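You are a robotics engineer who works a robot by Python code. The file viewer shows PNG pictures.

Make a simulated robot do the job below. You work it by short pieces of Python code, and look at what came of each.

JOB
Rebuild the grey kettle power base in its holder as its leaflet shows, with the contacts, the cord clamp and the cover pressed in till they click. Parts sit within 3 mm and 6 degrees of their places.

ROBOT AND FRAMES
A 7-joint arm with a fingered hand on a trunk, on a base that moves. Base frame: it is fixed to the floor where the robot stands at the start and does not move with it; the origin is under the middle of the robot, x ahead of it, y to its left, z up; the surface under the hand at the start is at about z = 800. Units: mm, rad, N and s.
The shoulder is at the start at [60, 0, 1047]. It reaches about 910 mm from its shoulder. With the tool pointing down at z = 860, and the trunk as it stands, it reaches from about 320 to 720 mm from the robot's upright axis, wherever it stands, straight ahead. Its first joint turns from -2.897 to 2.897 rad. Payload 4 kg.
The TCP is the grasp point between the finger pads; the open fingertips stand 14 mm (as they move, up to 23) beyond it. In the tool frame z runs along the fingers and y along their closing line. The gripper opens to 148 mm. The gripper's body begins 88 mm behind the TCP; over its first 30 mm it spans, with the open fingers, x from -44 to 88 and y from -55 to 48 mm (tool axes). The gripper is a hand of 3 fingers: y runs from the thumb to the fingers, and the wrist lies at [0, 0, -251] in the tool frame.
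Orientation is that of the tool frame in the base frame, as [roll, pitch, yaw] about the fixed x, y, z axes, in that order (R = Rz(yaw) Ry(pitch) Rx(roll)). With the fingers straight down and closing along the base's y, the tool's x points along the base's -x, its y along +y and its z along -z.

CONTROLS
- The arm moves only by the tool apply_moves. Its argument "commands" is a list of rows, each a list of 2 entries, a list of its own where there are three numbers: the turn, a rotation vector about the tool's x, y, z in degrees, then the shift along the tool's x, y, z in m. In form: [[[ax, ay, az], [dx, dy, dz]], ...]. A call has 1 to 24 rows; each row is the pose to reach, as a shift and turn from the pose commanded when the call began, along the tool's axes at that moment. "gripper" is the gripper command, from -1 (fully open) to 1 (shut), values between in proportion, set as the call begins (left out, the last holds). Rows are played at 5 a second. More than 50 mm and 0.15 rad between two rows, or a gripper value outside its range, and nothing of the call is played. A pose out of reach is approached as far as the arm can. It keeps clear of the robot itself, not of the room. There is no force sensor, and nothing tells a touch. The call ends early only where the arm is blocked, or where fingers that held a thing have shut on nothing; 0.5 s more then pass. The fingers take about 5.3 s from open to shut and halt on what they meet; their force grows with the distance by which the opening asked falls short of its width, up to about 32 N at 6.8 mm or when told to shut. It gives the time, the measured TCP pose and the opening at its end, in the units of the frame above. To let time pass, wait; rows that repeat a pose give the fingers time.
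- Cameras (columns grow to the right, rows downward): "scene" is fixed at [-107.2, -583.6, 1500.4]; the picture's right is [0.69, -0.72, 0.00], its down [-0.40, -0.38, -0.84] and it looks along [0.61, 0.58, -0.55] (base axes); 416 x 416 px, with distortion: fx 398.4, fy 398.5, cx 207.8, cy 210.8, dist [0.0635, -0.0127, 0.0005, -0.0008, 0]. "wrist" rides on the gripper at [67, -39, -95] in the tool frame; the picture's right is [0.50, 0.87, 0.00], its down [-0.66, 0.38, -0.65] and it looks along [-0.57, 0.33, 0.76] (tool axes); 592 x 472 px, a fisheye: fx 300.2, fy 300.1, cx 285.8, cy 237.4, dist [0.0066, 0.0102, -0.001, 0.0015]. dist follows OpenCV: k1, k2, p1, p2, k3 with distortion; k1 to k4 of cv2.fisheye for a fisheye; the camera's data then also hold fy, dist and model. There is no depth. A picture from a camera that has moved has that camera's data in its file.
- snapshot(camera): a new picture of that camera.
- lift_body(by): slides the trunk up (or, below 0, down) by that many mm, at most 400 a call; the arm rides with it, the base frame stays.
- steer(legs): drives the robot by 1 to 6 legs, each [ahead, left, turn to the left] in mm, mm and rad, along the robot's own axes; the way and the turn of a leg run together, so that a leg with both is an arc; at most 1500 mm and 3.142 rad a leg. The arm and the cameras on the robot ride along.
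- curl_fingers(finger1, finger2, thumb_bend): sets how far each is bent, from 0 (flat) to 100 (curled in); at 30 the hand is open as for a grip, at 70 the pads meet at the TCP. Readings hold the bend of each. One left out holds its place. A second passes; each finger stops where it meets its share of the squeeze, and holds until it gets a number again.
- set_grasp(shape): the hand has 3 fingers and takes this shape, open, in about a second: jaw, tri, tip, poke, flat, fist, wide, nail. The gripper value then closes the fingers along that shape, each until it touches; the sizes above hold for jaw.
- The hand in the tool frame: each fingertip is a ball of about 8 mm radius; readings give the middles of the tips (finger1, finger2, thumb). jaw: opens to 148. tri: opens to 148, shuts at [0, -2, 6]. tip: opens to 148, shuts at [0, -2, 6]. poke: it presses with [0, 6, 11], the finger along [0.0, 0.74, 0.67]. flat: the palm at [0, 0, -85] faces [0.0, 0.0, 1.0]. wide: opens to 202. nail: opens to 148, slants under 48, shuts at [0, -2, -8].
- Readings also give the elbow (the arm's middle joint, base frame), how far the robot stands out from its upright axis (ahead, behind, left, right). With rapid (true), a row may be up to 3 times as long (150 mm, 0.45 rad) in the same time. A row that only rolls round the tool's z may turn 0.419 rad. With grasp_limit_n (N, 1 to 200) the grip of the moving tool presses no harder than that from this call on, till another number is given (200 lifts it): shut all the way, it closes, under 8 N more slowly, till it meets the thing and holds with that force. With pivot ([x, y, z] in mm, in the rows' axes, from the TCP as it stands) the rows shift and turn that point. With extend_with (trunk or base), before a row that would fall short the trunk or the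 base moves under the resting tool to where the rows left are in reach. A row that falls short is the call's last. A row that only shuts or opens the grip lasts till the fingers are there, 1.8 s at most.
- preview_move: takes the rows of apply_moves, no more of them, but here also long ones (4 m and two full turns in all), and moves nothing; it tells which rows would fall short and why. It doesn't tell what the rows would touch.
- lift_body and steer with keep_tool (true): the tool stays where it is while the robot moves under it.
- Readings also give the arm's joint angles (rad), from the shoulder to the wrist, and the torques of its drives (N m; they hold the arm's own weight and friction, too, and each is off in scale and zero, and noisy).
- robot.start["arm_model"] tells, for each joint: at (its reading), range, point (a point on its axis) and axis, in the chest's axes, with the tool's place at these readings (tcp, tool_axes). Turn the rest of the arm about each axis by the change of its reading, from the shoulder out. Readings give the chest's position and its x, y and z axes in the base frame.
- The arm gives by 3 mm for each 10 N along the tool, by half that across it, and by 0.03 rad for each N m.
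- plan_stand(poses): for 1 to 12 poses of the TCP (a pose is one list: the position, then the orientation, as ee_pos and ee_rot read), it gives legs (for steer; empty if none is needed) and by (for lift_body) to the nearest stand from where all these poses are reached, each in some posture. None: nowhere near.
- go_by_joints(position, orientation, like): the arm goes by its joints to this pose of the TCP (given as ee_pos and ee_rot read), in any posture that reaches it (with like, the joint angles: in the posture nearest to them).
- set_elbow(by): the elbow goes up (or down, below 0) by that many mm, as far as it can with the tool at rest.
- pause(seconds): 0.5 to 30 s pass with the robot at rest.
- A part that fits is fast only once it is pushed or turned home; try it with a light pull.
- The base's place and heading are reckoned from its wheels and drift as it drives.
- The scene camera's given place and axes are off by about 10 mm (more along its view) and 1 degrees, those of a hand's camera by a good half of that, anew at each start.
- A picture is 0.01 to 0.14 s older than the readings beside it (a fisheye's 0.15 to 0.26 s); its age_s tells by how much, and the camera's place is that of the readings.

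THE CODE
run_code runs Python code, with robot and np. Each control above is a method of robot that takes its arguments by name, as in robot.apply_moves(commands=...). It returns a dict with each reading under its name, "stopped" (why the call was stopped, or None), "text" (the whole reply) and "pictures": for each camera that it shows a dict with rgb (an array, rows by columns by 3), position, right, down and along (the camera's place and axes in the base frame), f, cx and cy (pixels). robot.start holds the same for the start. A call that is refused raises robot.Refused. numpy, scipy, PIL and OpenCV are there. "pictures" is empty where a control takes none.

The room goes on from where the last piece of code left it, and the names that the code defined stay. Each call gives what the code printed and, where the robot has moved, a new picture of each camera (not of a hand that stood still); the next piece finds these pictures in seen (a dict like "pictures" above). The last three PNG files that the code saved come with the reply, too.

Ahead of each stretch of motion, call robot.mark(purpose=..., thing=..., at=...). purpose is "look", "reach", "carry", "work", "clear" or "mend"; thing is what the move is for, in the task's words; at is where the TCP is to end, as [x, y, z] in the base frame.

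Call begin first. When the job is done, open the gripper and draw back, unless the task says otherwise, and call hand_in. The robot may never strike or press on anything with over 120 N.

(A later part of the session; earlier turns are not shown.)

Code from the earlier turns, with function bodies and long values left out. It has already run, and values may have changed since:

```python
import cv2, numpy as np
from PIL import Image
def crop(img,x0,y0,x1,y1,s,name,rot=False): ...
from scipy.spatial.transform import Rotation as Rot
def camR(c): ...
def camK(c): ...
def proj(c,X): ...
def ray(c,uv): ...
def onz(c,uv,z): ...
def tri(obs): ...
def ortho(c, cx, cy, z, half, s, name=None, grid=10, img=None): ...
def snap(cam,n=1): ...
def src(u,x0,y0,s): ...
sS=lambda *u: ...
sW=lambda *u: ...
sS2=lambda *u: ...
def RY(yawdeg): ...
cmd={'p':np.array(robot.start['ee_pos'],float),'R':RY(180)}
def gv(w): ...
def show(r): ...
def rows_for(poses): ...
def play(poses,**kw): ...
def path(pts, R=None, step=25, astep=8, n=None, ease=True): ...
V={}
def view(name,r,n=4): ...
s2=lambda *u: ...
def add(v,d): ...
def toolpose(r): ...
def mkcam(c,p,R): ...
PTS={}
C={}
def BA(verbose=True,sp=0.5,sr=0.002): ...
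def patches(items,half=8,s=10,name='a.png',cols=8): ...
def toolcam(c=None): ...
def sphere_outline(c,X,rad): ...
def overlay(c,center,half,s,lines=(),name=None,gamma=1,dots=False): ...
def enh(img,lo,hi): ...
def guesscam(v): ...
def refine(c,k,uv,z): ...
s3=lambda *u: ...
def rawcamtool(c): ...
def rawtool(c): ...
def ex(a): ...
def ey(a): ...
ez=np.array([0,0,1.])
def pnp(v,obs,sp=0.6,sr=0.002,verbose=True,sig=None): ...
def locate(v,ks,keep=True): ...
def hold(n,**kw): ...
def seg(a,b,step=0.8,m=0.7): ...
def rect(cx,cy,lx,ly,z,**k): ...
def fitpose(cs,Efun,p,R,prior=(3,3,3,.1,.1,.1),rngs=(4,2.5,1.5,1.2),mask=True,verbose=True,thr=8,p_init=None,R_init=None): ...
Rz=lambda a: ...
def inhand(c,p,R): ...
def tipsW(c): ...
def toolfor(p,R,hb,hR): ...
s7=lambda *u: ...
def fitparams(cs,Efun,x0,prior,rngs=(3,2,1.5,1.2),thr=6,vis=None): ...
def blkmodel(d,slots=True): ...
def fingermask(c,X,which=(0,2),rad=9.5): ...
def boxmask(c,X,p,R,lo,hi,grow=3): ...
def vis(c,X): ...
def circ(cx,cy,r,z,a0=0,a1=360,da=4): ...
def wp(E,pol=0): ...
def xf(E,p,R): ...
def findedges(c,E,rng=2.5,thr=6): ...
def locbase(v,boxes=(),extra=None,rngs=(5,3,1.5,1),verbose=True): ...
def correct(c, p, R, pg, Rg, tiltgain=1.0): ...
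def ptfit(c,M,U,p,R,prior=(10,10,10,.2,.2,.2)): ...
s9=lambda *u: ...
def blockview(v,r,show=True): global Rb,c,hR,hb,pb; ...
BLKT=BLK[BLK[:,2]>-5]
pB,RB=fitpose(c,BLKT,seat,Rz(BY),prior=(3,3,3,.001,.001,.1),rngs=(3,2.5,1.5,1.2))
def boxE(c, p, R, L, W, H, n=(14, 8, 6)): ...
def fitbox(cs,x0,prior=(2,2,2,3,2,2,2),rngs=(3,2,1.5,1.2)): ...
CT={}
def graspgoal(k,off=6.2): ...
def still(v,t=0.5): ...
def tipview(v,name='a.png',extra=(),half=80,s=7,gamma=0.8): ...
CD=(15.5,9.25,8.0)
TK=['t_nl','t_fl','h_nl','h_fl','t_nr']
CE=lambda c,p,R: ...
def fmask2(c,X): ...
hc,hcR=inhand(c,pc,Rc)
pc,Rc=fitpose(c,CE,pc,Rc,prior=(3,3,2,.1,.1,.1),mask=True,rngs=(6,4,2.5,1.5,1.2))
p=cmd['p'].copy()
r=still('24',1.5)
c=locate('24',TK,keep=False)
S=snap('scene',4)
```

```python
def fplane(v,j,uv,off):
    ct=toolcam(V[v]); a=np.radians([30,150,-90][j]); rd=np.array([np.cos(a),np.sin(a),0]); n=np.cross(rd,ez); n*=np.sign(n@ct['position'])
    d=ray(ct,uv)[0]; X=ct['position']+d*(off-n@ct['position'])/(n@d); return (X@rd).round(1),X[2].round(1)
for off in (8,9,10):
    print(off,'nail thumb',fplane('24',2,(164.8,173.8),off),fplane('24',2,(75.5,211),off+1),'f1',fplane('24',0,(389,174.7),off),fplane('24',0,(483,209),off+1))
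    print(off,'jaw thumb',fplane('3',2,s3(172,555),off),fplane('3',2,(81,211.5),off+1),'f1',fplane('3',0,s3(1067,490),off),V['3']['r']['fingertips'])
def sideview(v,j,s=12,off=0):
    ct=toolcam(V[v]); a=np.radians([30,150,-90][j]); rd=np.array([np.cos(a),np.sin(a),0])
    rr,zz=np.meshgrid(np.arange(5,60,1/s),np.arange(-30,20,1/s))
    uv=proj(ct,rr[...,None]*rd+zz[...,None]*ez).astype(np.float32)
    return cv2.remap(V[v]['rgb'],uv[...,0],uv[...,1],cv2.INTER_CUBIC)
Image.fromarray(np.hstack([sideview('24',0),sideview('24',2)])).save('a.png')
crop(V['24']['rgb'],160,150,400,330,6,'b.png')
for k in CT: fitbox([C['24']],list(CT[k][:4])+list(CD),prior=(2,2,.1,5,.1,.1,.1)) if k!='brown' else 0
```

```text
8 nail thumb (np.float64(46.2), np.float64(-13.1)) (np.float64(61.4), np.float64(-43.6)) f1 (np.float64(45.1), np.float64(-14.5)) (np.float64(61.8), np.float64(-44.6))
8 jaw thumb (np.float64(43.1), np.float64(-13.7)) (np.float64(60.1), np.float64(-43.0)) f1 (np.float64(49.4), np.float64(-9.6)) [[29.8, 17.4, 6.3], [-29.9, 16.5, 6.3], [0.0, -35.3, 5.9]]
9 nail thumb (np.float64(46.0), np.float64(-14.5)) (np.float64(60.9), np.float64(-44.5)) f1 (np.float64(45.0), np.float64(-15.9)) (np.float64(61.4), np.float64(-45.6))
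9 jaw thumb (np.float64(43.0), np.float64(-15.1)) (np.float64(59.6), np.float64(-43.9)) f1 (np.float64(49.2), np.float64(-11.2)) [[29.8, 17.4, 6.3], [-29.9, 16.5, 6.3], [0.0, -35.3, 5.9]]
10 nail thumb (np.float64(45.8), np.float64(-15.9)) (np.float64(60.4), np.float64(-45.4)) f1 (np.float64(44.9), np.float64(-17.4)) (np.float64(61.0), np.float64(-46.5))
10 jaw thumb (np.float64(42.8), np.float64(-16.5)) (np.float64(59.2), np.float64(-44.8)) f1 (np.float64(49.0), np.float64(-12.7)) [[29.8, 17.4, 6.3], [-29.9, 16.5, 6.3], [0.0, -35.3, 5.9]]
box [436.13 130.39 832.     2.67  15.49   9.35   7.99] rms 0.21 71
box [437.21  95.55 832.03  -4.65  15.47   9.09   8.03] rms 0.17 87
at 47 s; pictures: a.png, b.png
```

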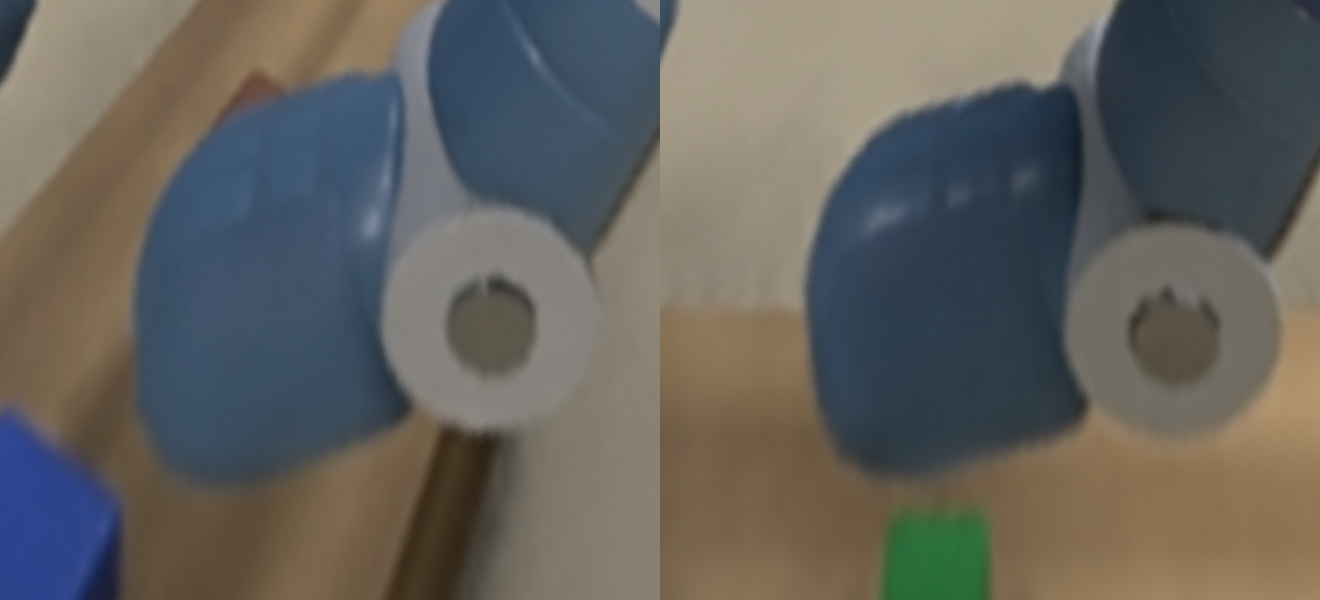

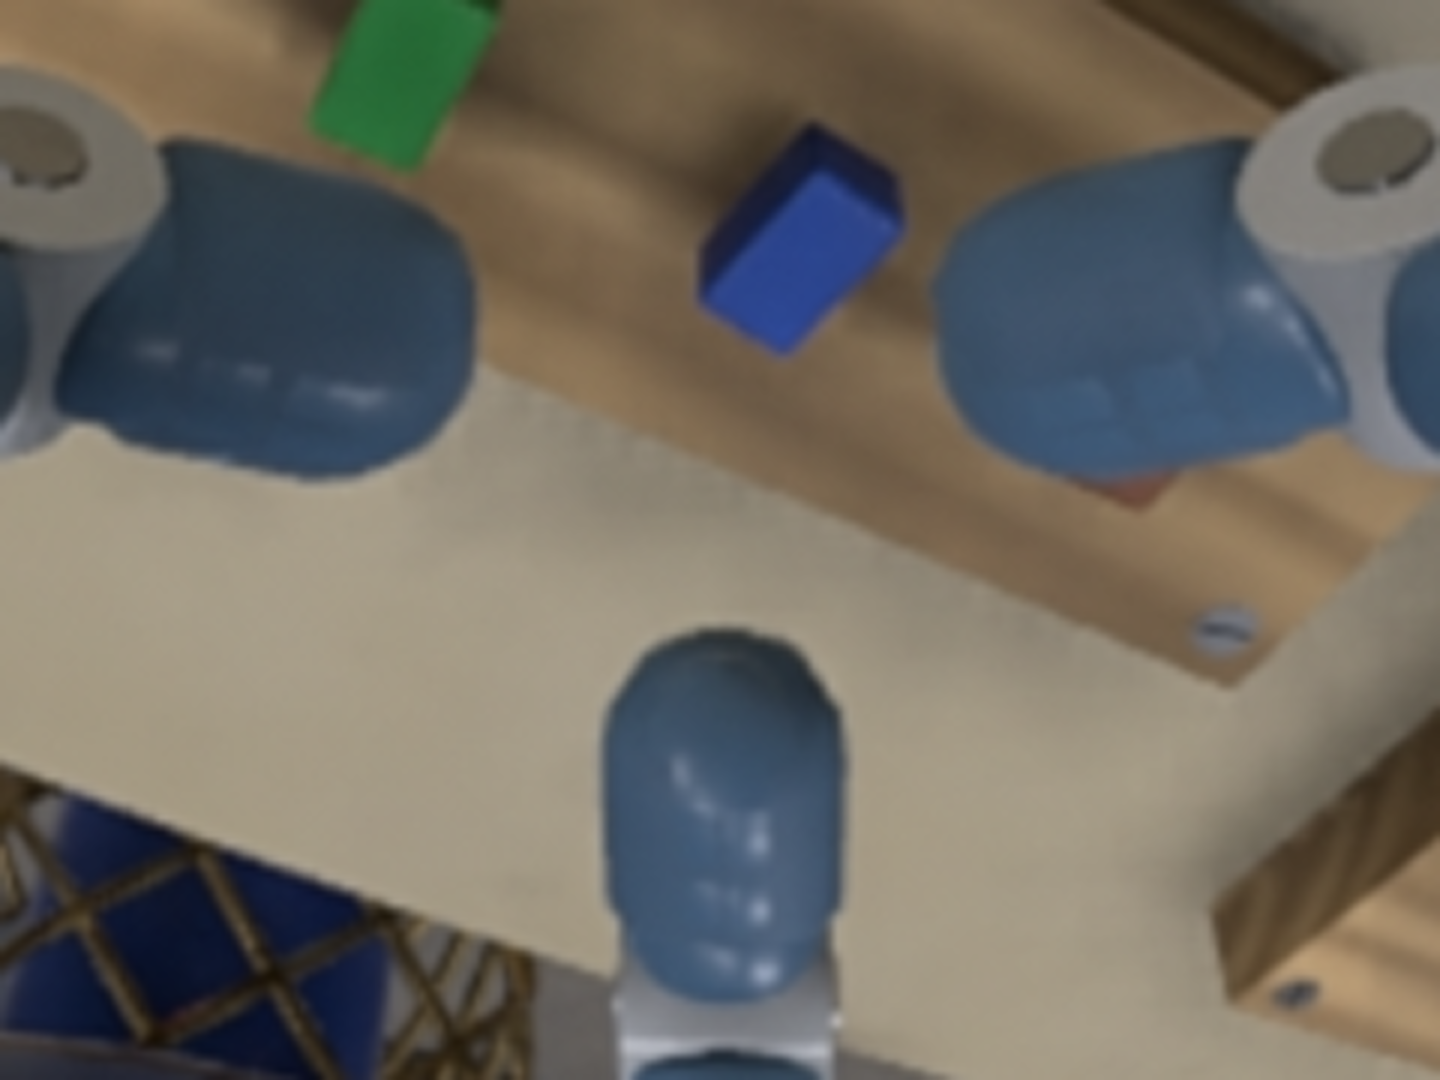

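```python
def RT(yaw,tilt): return Rot.from_rotvec(np.radians(tilt)*ex(yaw))*RY(yaw)
Pp=np.array([0,8.5,-8.])
Rg=RT(2.0,17)
gp=np.array([437.3,95.5,831.3])
pt=gp+ez*4-Rg.apply(Pp)
robot.mark(purpose='reach',thing='blue contact',at=(pt-ez*5).tolist())
r=play(path([pt+ez*14,pt],Rg,n=7),gripper=gv(27))
r=still('25')
c=guesscam('25'); print([(k,fingermask(c,PTS[k][None],(0,1,2))[0]) for k in PTS if k[:2] in('t_','h_')])
c=locate('25',TK,keep=False)
pc,Rc=fitpose(c,CE,[437.21,95.55,832.03],Rz(-4.6),prior=(3,3,.1,.01,.01,.1),mask=True)
print('contact in tool',inhand(c,pc,Rc)[0].round(2),[(t-pc).round(1) for t in tipsW(c)])
def tipview(v,name='a.png',extra=(),half=60,s=9,gamma=0.8):
    c=C[v]
    return overlay(c,c['tp']+c['tR'].apply([0,6,-4]),half,s,[(sphere_outline(c,t,8),(255,0,0)) for t in tipsW(c)]+list(extra),name,dots=True,gamma=gamma)
tipview('25',extra=[(xf(CE(c,pc,Rc),pc,Rc)[:,:3],(255,255,0))],half=80,s=7);
```

```text
t 48.5 pos [437.0, 105.6, 829.2] cmd [436.9 106.  830.1] rot [-1.6324e+02 -6.0000e-02  1.8300e+00] w 27.0 bend [68.0, 68.0, 56.0] stopped None
   tips [[18.9, 10.2, -8.1], [-19.4, 10.8, -8.2], [0.1, -21.1, -9.6]] tq [-0.11, -12.19, 0.79, -3.99, 0.19, 0.19, -0.08]
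t 49.0 pos [436.9, 105.6, 829.3] cmd [436.9 106.  830.1] rot [-1.6324e+02 -6.0000e-02  1.8300e+00] w 27.0 bend [68.0, 68.0, 56.0] stopped None
   tips [[18.9, 10.2, -8.1], [-19.4, 10.8, -8.2], [0.1, -21.1, -9.6]] tq [-0.48, -12.55, 0.73, -3.93, 0.1, 0.16, -0.01]
[('h_fl', np.False_), ('h_fr', np.False_), ('h_nl', np.True_), ('h_nr', np.False_), ('t_fl', np.True_), ('t_fr', np.False_), ('t_nl', np.True_), ('t_nr', np.True_)]
code8:21: RuntimeWarning: invalid value encountered in scalar divide
  X=X+[(w*dx).sum()/w.sum(),(w*dy).sum()/w.sum(),0]
view 25 tool [437.68 105.16 828.6 ] [-163.2    -0.2     1.86] tp-cmd [ 0.75 -0.81 -1.54] d [ 0.6 -0.6 -0.6  0.6 -2.1  0.7] {'t_nl': 0.14, 't_fl': 0.05, 'h_nl': 0.45, 't_nr': 0.33}
fit [436.94  95.11 832.  ] [ 0.96  0.57 -4.1 ] sd [0.08 0.03 0.1 ] [0.33 0.35 0.23] n 94 rms 0.21
contact in tool [-1.05  8.6  -6.15] [array([20. , -1.4,  1.5]), array([-18.3,  -3.3,   1.3]), array([ 0.2, 27.5, 11.9])]
at 49 s; pictures: scene, wrist, a.png
```

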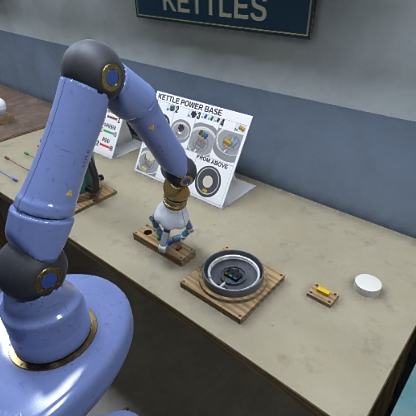

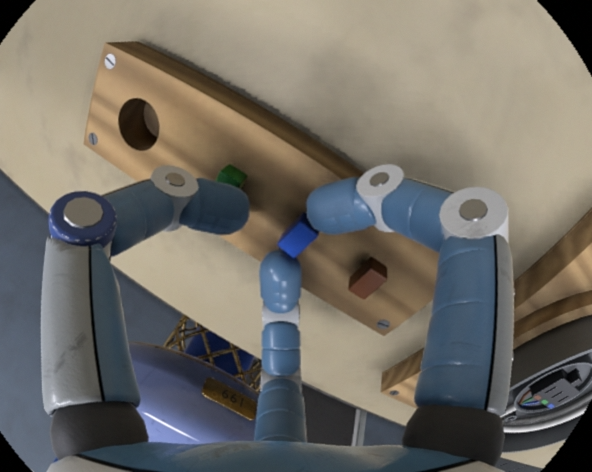

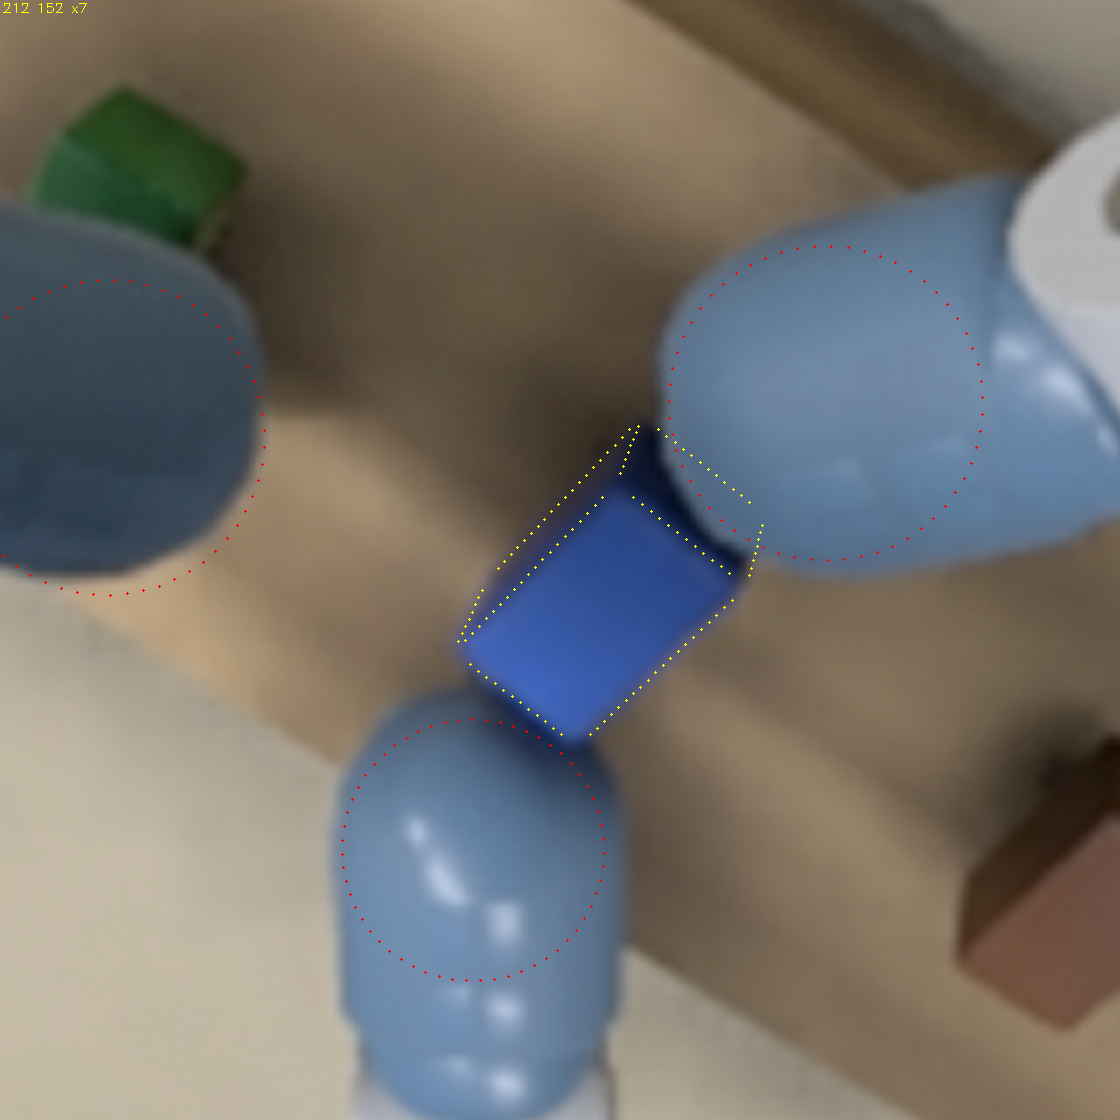

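```python
p=cmd['p'].copy()
r=play([(p+[-0.8,0.1,-1.8],cmd['R']),(p+[-0.8,0.1,-3.7],cmd['R'])])
def cview(v,t=0.5,prior=(3,3,1,.1,.1,.1),follow=False,loc=None,**kw):
    global c,pc,Rc,hc,hcR,r
    r=still(v,t)
    c=locate(v,['t_nl','t_fl','t_nr'],keep=False) if loc is None else loc(v)
    if follow: pc,Rc=c['tp']+c['tR'].apply(hc),c['tR']*hcR
    pc,Rc=fitpose(c,CE,pc,Rc,prior=prior,mask=True,rngs=(5,3,2,1.5,1.2))
    hc,hcR=inhand(c,pc,Rc)
    print('contact in tool',hc.round(2),[(t-pc).round(1) for t in tipsW(c)])
    return tipview(v,extra=[(xf(CE(c,pc,Rc),pc,Rc)[:,:3],(255,255,0))],**kw)
cview('26',prior=(3,3,.1,.01,.01,.1));
```

```text
t 49.7 pos [436.2, 105.4, 826.8] cmd [436.1 106.1 826.4] rot [-163.35   -0.17    1.83] w 27.5 bend [69.0, 69.0, 56.0] stopped None
   tips [[18.6, 10.2, -9.9], [-18.0, 10.8, -8.4], [0.1, -21.1, -9.6]] tq [-0.85, -10.78, 0.33, -2.25, -0.11, 0.18, 0.0]
t 50.2 pos [435.8, 105.9, 827.0] cmd [436.1 106.1 826.4] rot [-1.6312e+02  6.0000e-02  1.8900e+00] w 27.4 bend [69.0, 69.0, 56.0] stopped None
   tips [[18.6, 10.2, -9.9], [-18.0, 10.8, -8.4], [0.1, -21.1, -9.6]] tq [-0.61, -10.98, 1.08, -2.41, 0.12, 0.28, -0.07]
view 26 tool [436.61 105.34 827.21] [-1.6318e+02  3.0000e-02  1.8800e+00] tp-cmd [ 0.48 -0.72  0.78] d [ 0.4 -0.7 -0.1 -1.5 -0.4 -0.3] {'t_nl': 0.15, 't_fl': 0.09, 't_nr': 0.07}
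fit [436.82  95.26 831.97] [ 1.24  0.98 -4.74] sd [0.09 0.03 0.1 ] [0.37 0.43 0.3 ] n 71 rms 0.21
contact in tool [-0.13  8.28 -7.47] [array([18.8, -1.9,  1.8]), array([-17.8,  -3.3,   0.2]), array([-0.7, 27.5, 10.5])]
at 50 s; pictures: scene, wrist, a.png
```

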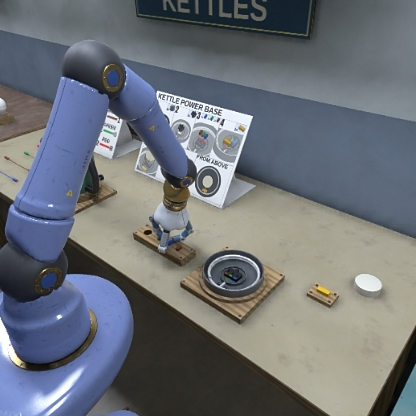

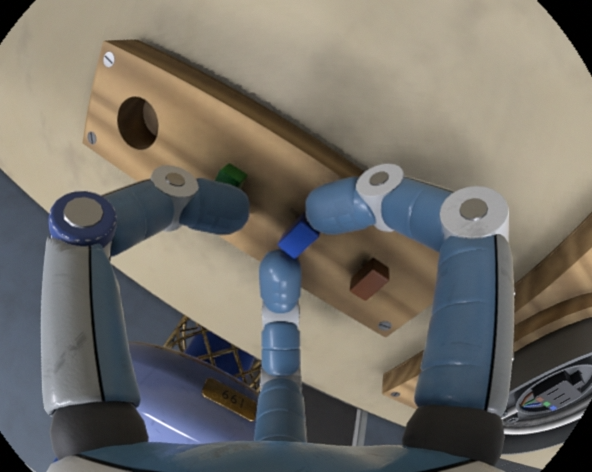

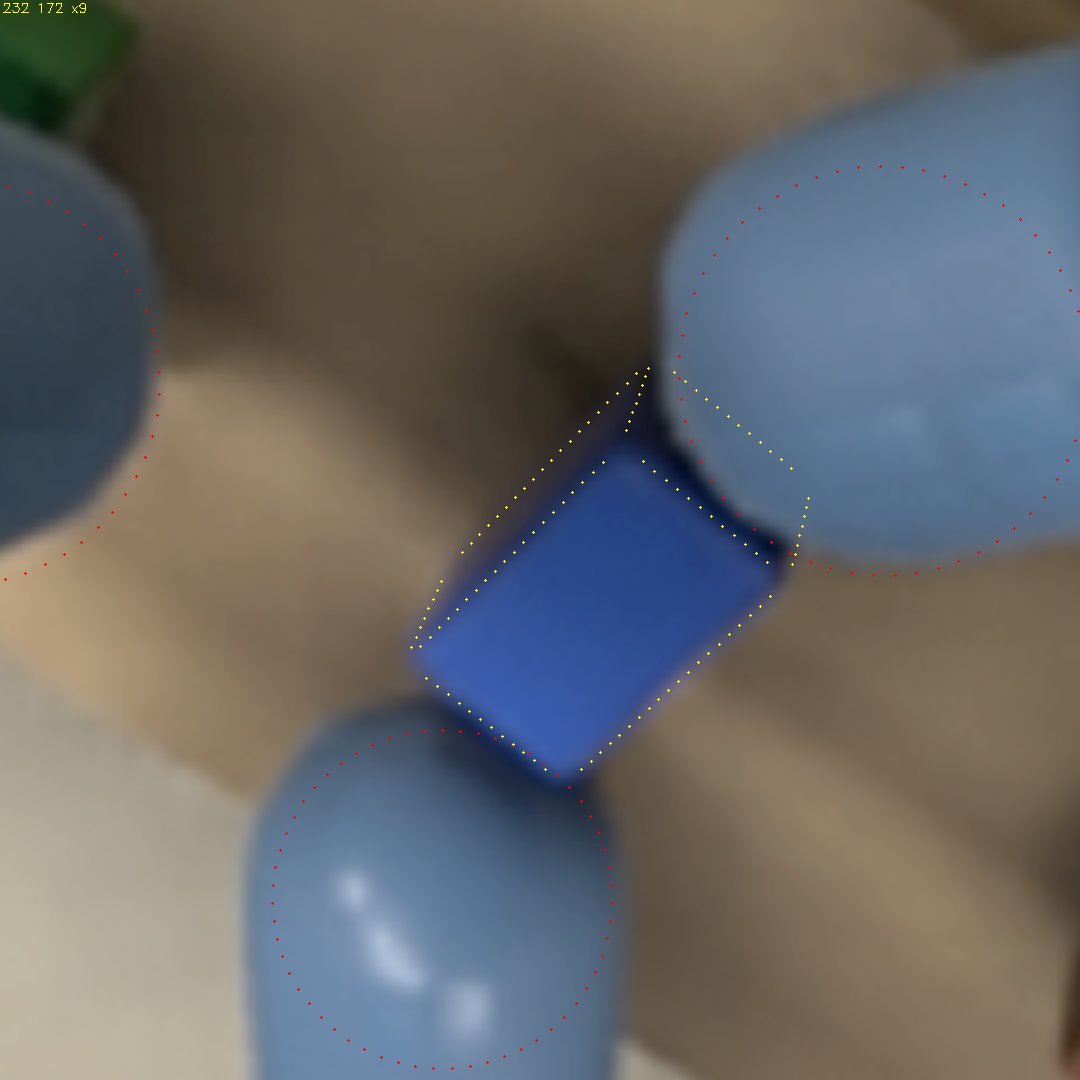

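```python
r=hold(1,gripper=gv(12.5),grasp_limit_n=10)
cview('27');
```

```text
t 55.3 pos [435.6, 103.8, 825.5] cmd [436.1 106.1 826.4] rot [-1.6312e+02  6.0000e-02  1.7800e+00] w 17.4 bend [72.0, 72.0, 60.0] stopped None
   tips [[14.8, 5.4, -8.8], [-15.7, 5.9, -9.9], [0.6, -12.3, -12.1]] tq [-1.9, -11.83, 2.24, -3.88, 0.53, 0.47, -0.07]
t 55.8 pos [435.6, 103.8, 825.5] cmd [436.1 106.1 826.4] rot [-1.6312e+02  6.0000e-02  1.7800e+00] w 17.4 bend [72.0, 72.0, 60.0] stopped None
   tips [[14.8, 5.4, -8.8], [-15.7, 5.9, -9.9], [0.6, -12.3, -12.1]] tq [-1.82, -11.84, 2.28, -3.59, 0.54, 0.48, -0.06]
view 27 tool [436.5  104.27 825.58] [-1.6308e+02  5.0000e-02  1.8400e+00] tp-cmd [ 0.37 -1.79 -0.85] d [ 0.7 -0.   0.1  0.1 -0.4  0.4] {'t_nl': 0.07, 't_fl': 0.06, 't_nr': 0.04}
fit [438.01  97.04 833.78] [-2.62  1.84  2.55] sd [0.6  0.08 0.49] [2.06 4.78 0.66] n 45 rms 0.14
contact in tool [ 1.27  4.57 -9.97] [array([13.5, -0. , -1.4]), array([-16.9,  -1.8,  -0.4]), array([-1.2, 15.5,  7. ])]
at 56 s; pictures: scene, wrist, a.png
```

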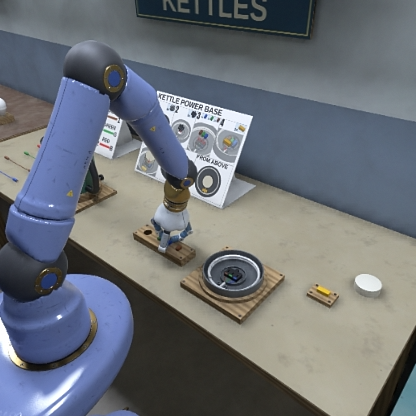

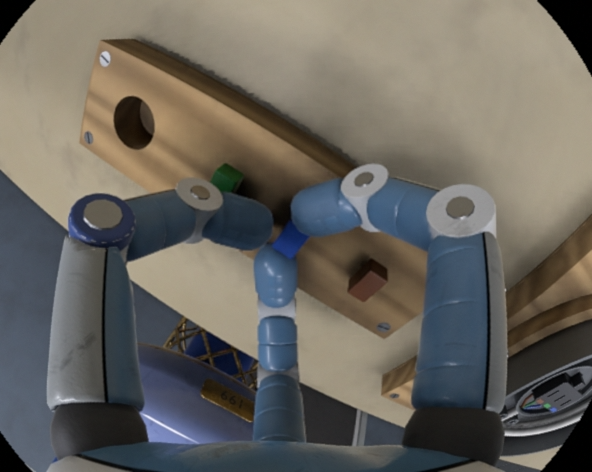

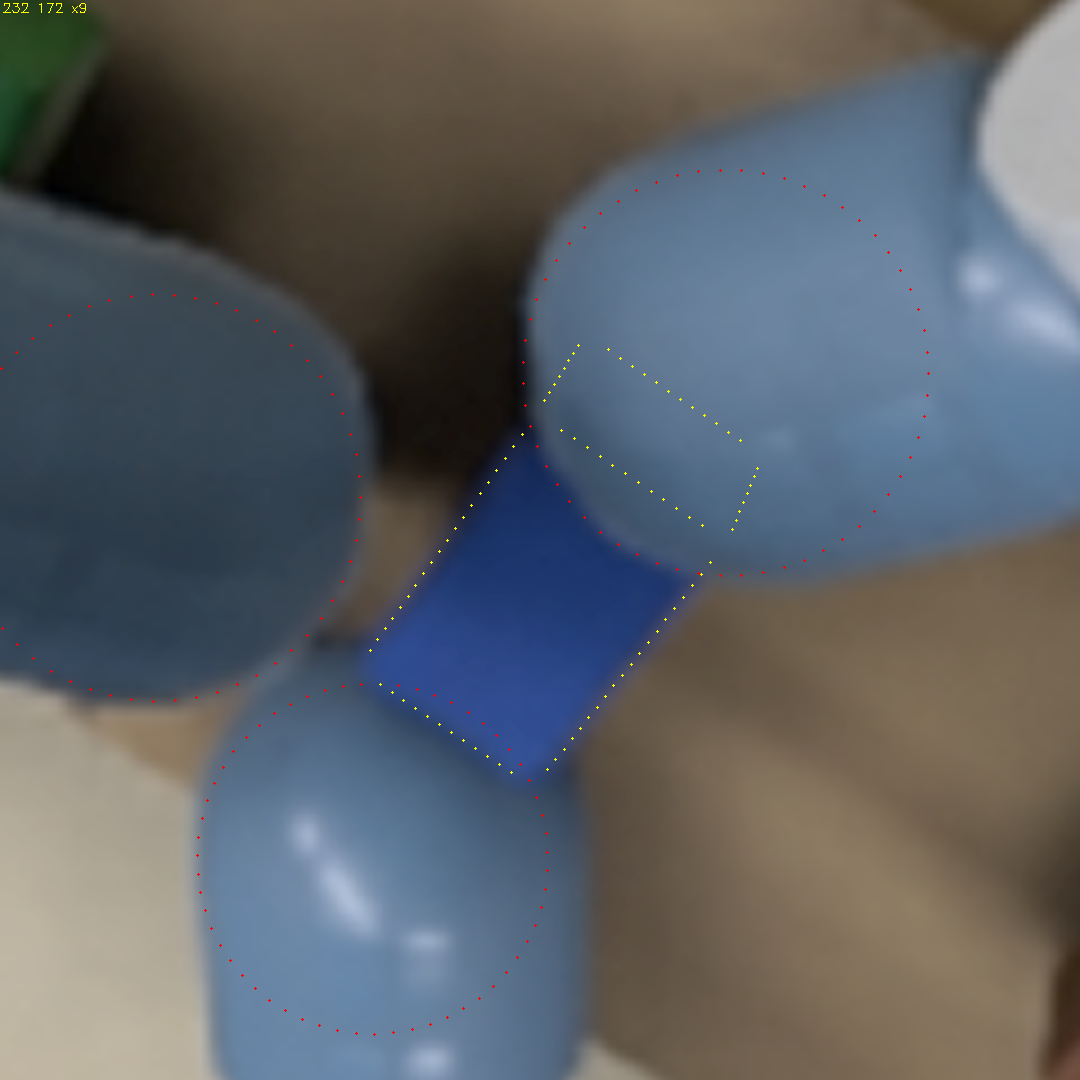

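```python
robot.mark(purpose='carry',thing='blue contact',at=[457,-121,840])
p=cmd['p'].copy()
r=play([(p+[0,-2.0,1.2],cmd['R']),(p+[0,-2.8,4.2],cmd['R'])])
a=cview('28',follow=True,half=45,s=8)
b=cview('29',2.5,follow=True,half=45,s=8)
Image.fromarray(np.hstack([a,b])).save('a.png')
```

```text
t 56.5 pos [434.6, 104.3, 829.0] cmd [436.1 103.3 830.6] rot [-1.6301e+02  1.1000e-01  1.8300e+00] w 17.2 bend [72.0, 72.0, 60.0] stopped None
   tips [[15.0, 5.2, -9.9], [-14.2, 6.1, -9.9], [0.6, -12.3, -12.1]] tq [-0.5, -11.54, 0.8, -3.34, 0.08, 0.59, -0.05]
t 57.0 pos [434.6, 104.1, 828.9] cmd [436.1 103.3 830.6] rot [-163.01    0.23    1.83] w 17.1 bend [72.0, 72.0, 60.0] stopped None
   tips [[15.0, 5.2, -9.9], [-14.2, 6.1, -9.9], [0.6, -12.3, -12.1]] tq [-0.38, -12.04, 0.73, -3.39, 0.12, 0.46, -0.04]
view 28 tool [436.06 103.5  829.48] [-163.01    0.17    1.88] tp-cmd [-0.08  0.23 -1.16] d [ 1.1 -0.8  0.2 -0.9 -0.7  0.7] {'t_nl': 0.17, 't_fl': 0.12, 't_nr': 0.1}
fit [438.41  96.96 838.39] [-1.33  3.79  3.88] sd [0.58 0.08 0.56] [2.26 5.04 0.73] n 42 rms 0.19
contact in tool [  2.11   3.71 -10.47] [array([12.9, -0.8, -1. ]), array([-16.2,  -2.7,  -1.2]), array([-2. , 14.8,  6.2])]
t 59.5 pos [434.6, 104.1, 828.9] cmd [436.1 103.3 830.6] rot [-163.01    0.23    1.83] w 17.1 bend [72.0, 72.0, 60.0] stopped None
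   tips [[15.0, 5.2, -9.9], [-14.2, 6.1, -9.9], [0.6, -12.3, -12.1]] tq [-0.59, -12.1, 0.72, -3.22, 0.13, 0.46, -0.05]
view 29 tool [436.05 103.41 829.47] [-163.01    0.17    1.88] tp-cmd [-0.08  0.15 -1.17] d [ 1.1 -0.9  0.2 -0.8 -0.7  0.7] {'t_nl': 0.14, 't_fl': 0.1, 't_nr': 0.1}
fit [438.76  96.94 838.63] [-0.13  5.82  3.73] sd [0.59 0.09 0.57] [2.29 5.07 0.77] n 42 rms 0.18
contact in tool [  2.46   3.59 -10.68] [array([12.6, -0.9, -1.3]), array([-16.6,  -2.7,  -1.4]), array([-2.3, 14.7,  6. ])]
at 60 s; pictures: scene, wrist, a.png
```

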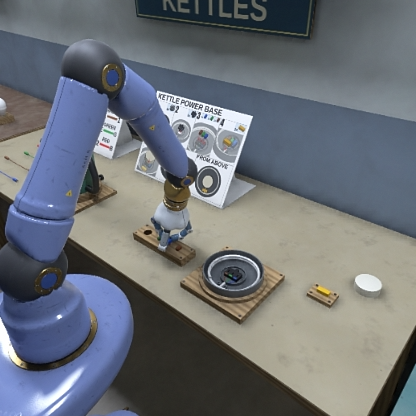

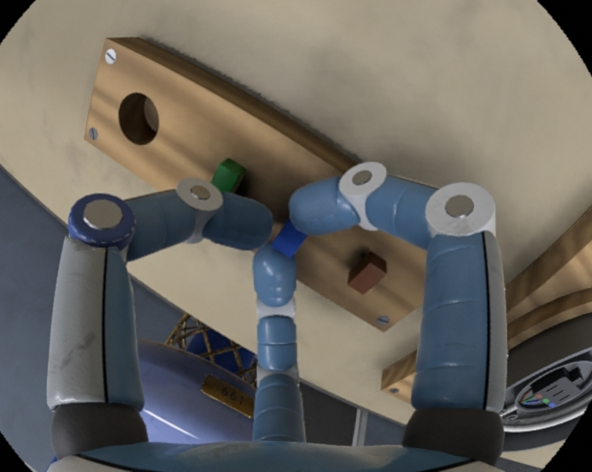

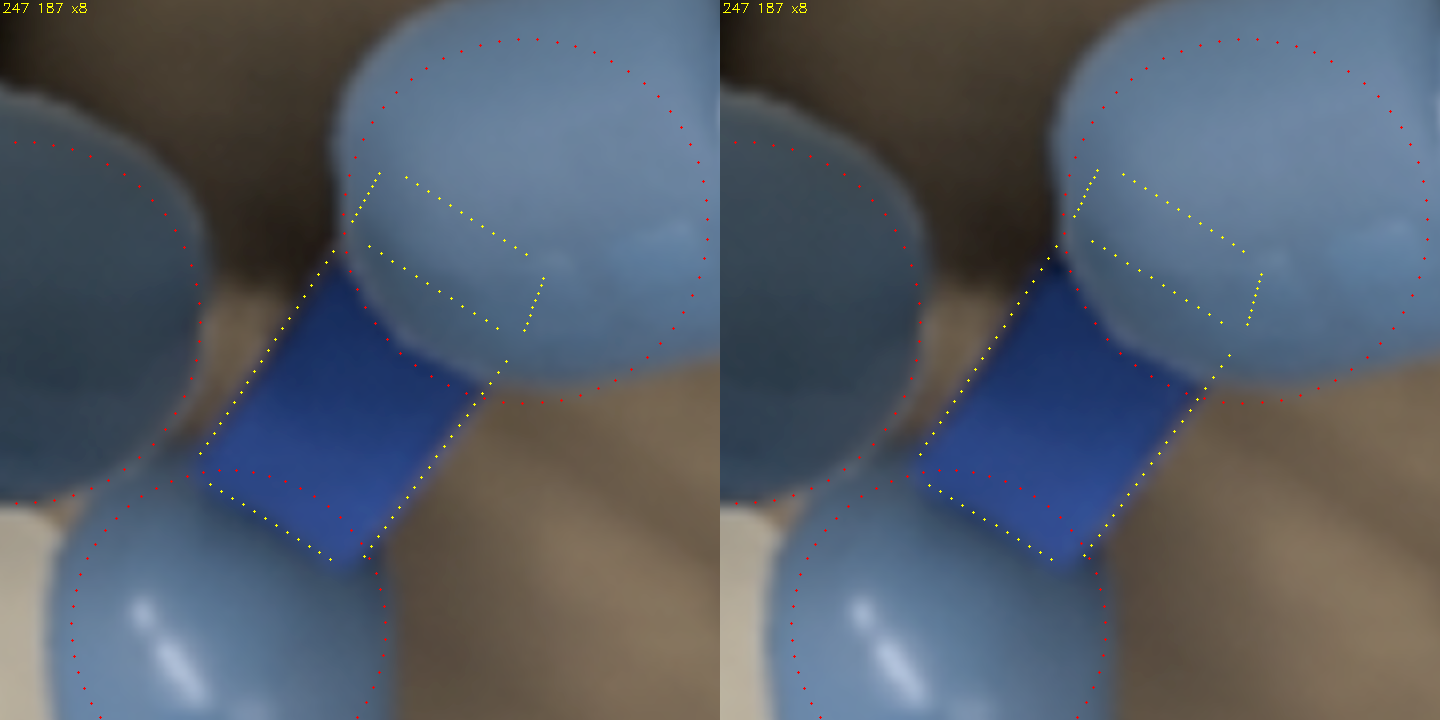

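```python
p=cmd['p'].copy()
r=play([(p+[0,-0.5,3],cmd['R']),(p+[0,-0.5,8],cmd['R']),(p+[0,-0.5,15],cmd['R']),(p+[0,-0.5,22],cmd['R'])])
hc=np.array([0.3,3.7,-9.5]); hcR=c['tR'].inv()*Rz(3.5)
cview('30',follow=True,half=50,s=11,gamma=0.7)
S=snap('scene',6); crop(S['rgb'],150,205,200,255,20,'b.png')
crop(V['30']['rgb'],255,185,335,275,12,'c.png')
```

```text
t 60.7 pos [436.9, 102.3, 851.5] cmd [436.1 102.8 852.6] rot [-1.6301e+02  1.1000e-01  1.8300e+00] w 17.0 bend [72.0, 72.0, 60.0] stopped None
   tips [[15.0, 5.2, -9.9], [-15.4, 5.4, -9.7], [0.6, -12.3, -12.1]] tq [-0.57, -11.37, 0.54, -4.39, 0.15, 0.24, -0.07]
t 61.2 pos [437.0, 102.4, 851.3] cmd [436.1 102.8 852.6] rot [-163.01    0.23    1.83] w 17.0 bend [72.0, 72.0, 60.0] stopped None
   tips [[15.0, 5.2, -9.9], [-15.4, 5.4, -9.7], [0.6, -12.3, -12.1]] tq [-0.34, -11.54, 0.62, -4.13, 0.17, 0.16, -0.04]
view 30 tool [436.33 102.22 850.95] [-163.03    0.2     1.88] tp-cmd [ 0.19 -0.55 -1.69] d [-0.6 -0.6 -0.5 -1.  -0.3  0.5] {'t_nl': 0.12, 't_fl': 0.08, 't_nr': 0.02}
fit [437.81  95.84 859.44] [0.91 2.46 2.85] sd [0.69 0.1  0.59] [2.07 4.93 0.75] n 43 rms 0.18
contact in tool [  1.24   3.66 -10.  ] [array([13.8, -1. , -0.6]), array([-16.6,  -2.1,  -0.7]), array([-1.1, 14.6,  6.7])]
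at 61 s; pictures: scene, wrist, a.png, b.png, c.png
```

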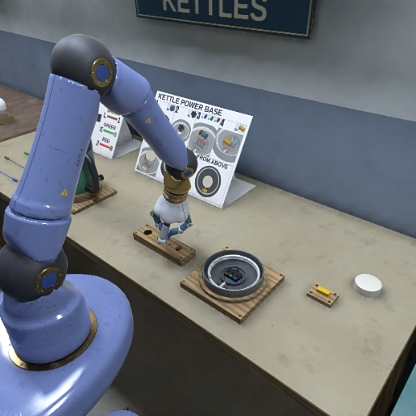

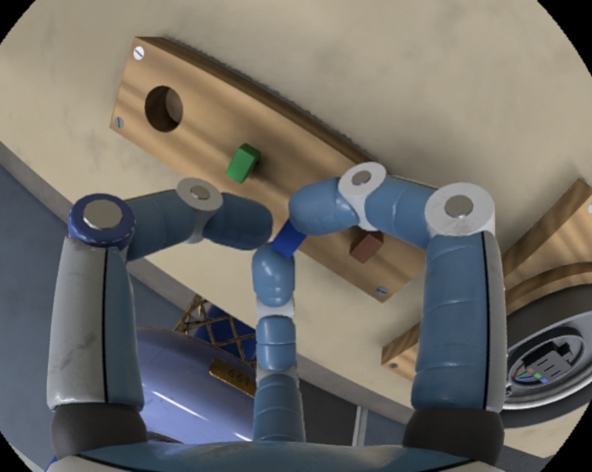

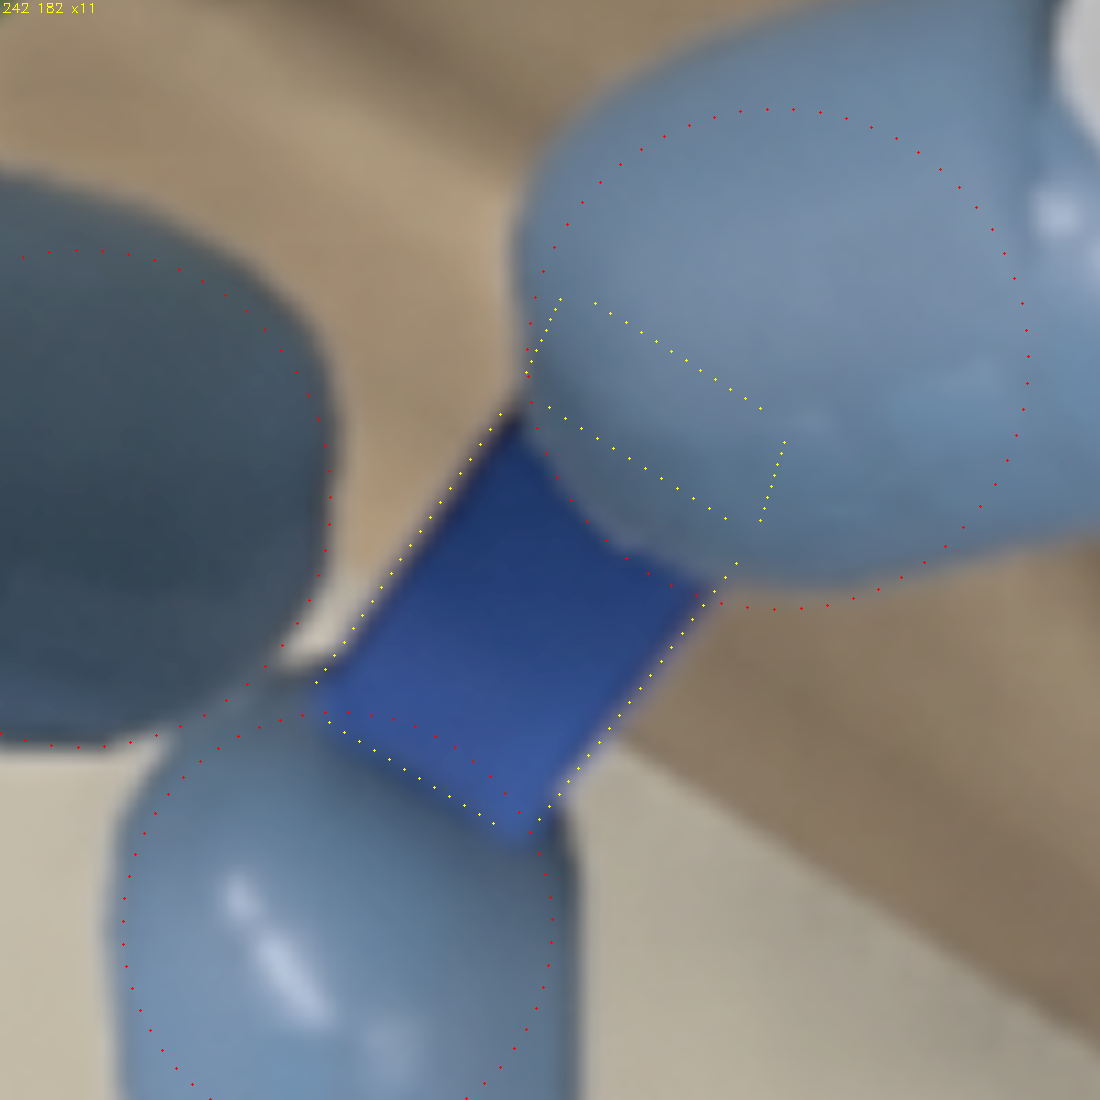

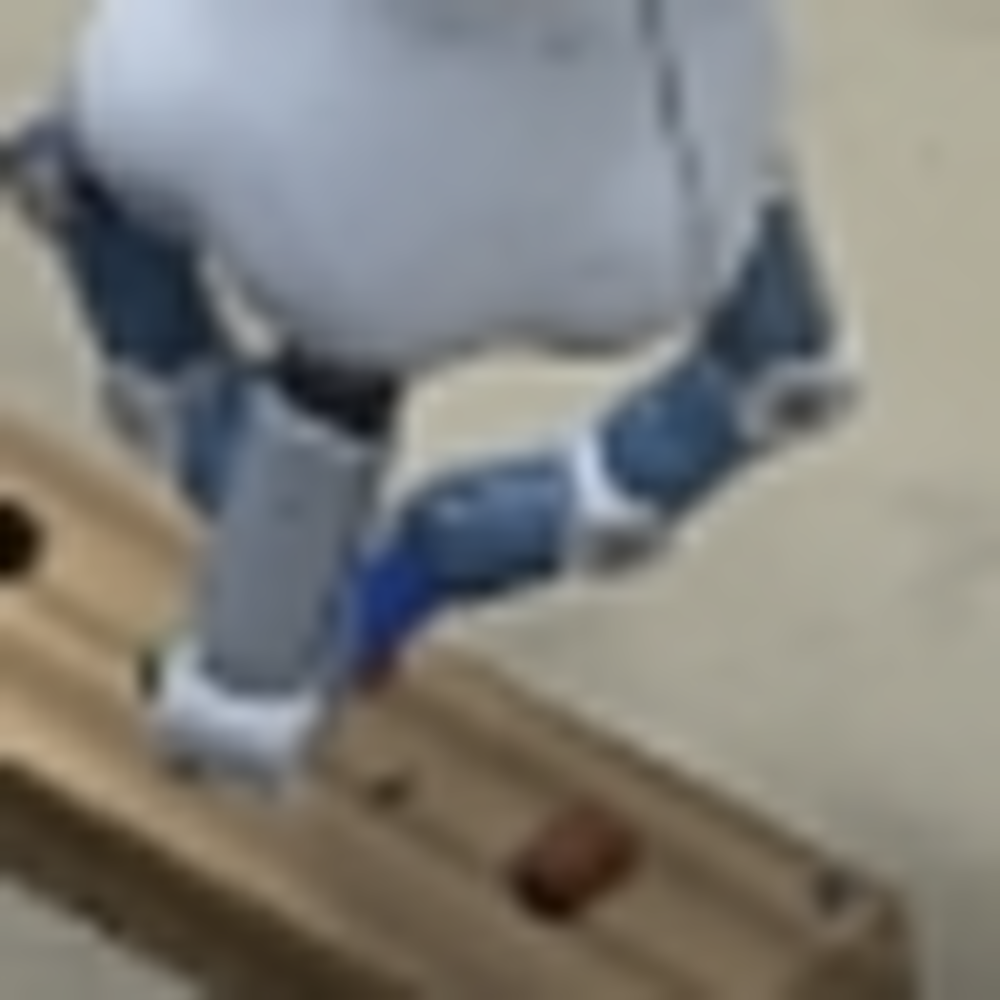

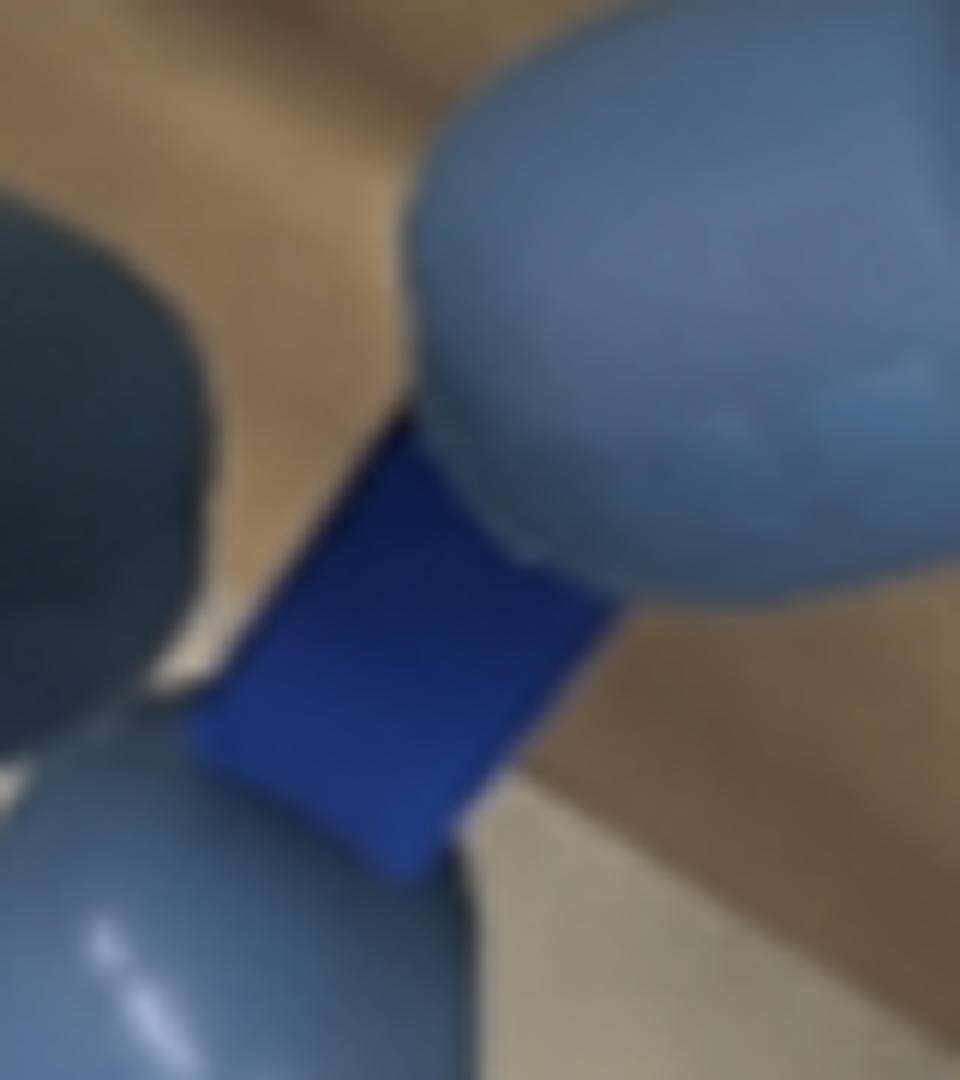

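```python
L_,W_,H_=CD
TOPE=np.vstack([seg((-L_/2,W_/2,0),(4.5,W_/2,0),0.5,1),seg((-L_/2,-W_/2,0),(L_/2-1,-W_/2,0),0.5,1),seg((-L_/2,-W_/2,0),(-L_/2,W_/2,0),0.5,1),seg((L_/2,-W_/2,0),(L_/2,-0.8,0),0.3,0.7)])
sc=lambda *u: src(u,255,185,12)
p0,R0=ptfit(c,[(-L_/2,W_/2,0),(-L_/2,-W_/2,0),(L_/2,-W_/2,0)],[sc(183,727),sc(410,888),sc(622,603)],pc,Rz(2.8),prior=(3,3,3,.03,.03,.1))
p1,R1=fitpose(c,TOPE,p0,R0,prior=(3,3,3,.03,.03,.1),rngs=(2,1.5,1.2),mask=False)
print(inhand(c,p0,R0)[0],inhand(c,p1,R1)[0])
hc,hcR=inhand(c,p1,Rz(R1.as_euler('xyz',degrees=True)[2]))
slot=lambda k: pB+RB.apply([0,{'blue':-13.43,'green':0,'brown':13.43}[k],0])
pt,Rt=toolfor(slot('blue')+ez*22,RB,hc,hcR); print(pt)
r=play(path([[438,95,890],[456,-115,900],pt],Rt,step=18))
def locblk(v):
    c=locbase(v,[]); return c
r=still('31'); c=locbase('31')
def fitblock(c,boxes=()):
    E=BLKT; W=xf(E,pB,RB)[:,:3]; ok=fingermask(c,W,(0,1,2))
    for b in boxes: ok&=boxmask(c,W,*b,grow=2)
    return fitpose(c,E[ok],pB,RB,prior=(2,2,.3,.002,.002,.03),rngs=(3,2,1.5,1.2),mask=False)
cb=((-8,-4.75,-8),(8,4.75,0))
pc,Rc=fitpose(c,TOPE,c['tp']+c['tR'].apply(hc),c['tR']*hcR,prior=(3,3,3,.03,.03,.1),rngs=(3,2,1.5,1.2),mask=False); print(inhand(c,pc,Rc)[0])
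p2,R2=fitblock(c,[(pc,Rc)+cb])
tipview('31',extra=[(xf(TOPE,pc,Rc)[:,:3],(255,255,0)),(xf(BLKT,p2,R2)[:,:3],(0,255,0))],half=80,s=7,gamma=0.6);
```

```text
ptfit [433.52  95.03 855.03] [-3.  -4.3  3.5] [-0.2  0.6 -0.4 -0.3  0.5 -0.3]
fit [435.93  95.69 858.88] [-2.34 -9.6   4.77] sd [0.32 0.08 0.45] [1.16 0.47 0.41] n 70 rms 0.21
[-3.05283443  5.59185406 -5.96970272] [-0.64094453  3.91047401 -9.48589685]
[ 457.73127472 -120.79383212  847.65784193]
t 64.5 pos [457.6, -120.6, 846.4] cmd [ 457.7 -120.8  847.7] rot [-1.6306e+02  2.9000e-01 -6.0000e-02] w 17.0 bend [72.0, 72.0, 60.0] stopped None
   tips [[15.0, 5.2, -9.9], [-15.4, 5.4, -9.7], [0.6, -12.3, -12.1]] tq [-0.72, -13.75, 0.09, -4.17, 0.21, 0.2, -0.06]
t 65.0 pos [457.6, -120.5, 846.4] cmd [ 457.7 -120.8  847.7] rot [-1.6306e+02  2.3000e-01 -6.0000e-02] w 17.0 bend [72.0, 72.0, 60.0] stopped None
   tips [[15.0, 5.2, -9.9], [-15.4, 5.4, -9.7], [0.6, -12.3, -12.1]] tq [-0.41, -14.1, 0.01, -4.31, 0.16, 0.29, -0.04]
view 31 tool [ 457.94 -120.14  846.15] [-1.6308e+02  2.0000e-01 -6.0000e-02] tp-cmd [ 0.21  0.66 -1.51] d [ 0.1  0.  -0.3 -0.7 -0.4 -0. ] n 124 rms 0.1
fit [ 459.32 -126.36  856.9 ] [ -0.43 -10.43   0.94] sd [0.34 0.07 0.48] [1.08 0.53 0.39] n 71 rms 0.24
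[  1.35309259   2.82648858 -12.09527254]
fit [ 456.76 -114.03  833.04] [-0.06 -0.01  2.99] sd [0.11 0.03 0.2 ] [0.11 0.11 0.23] n 103 rms 0.17
at 65 s; pictures: scene, wrist, a.png
```

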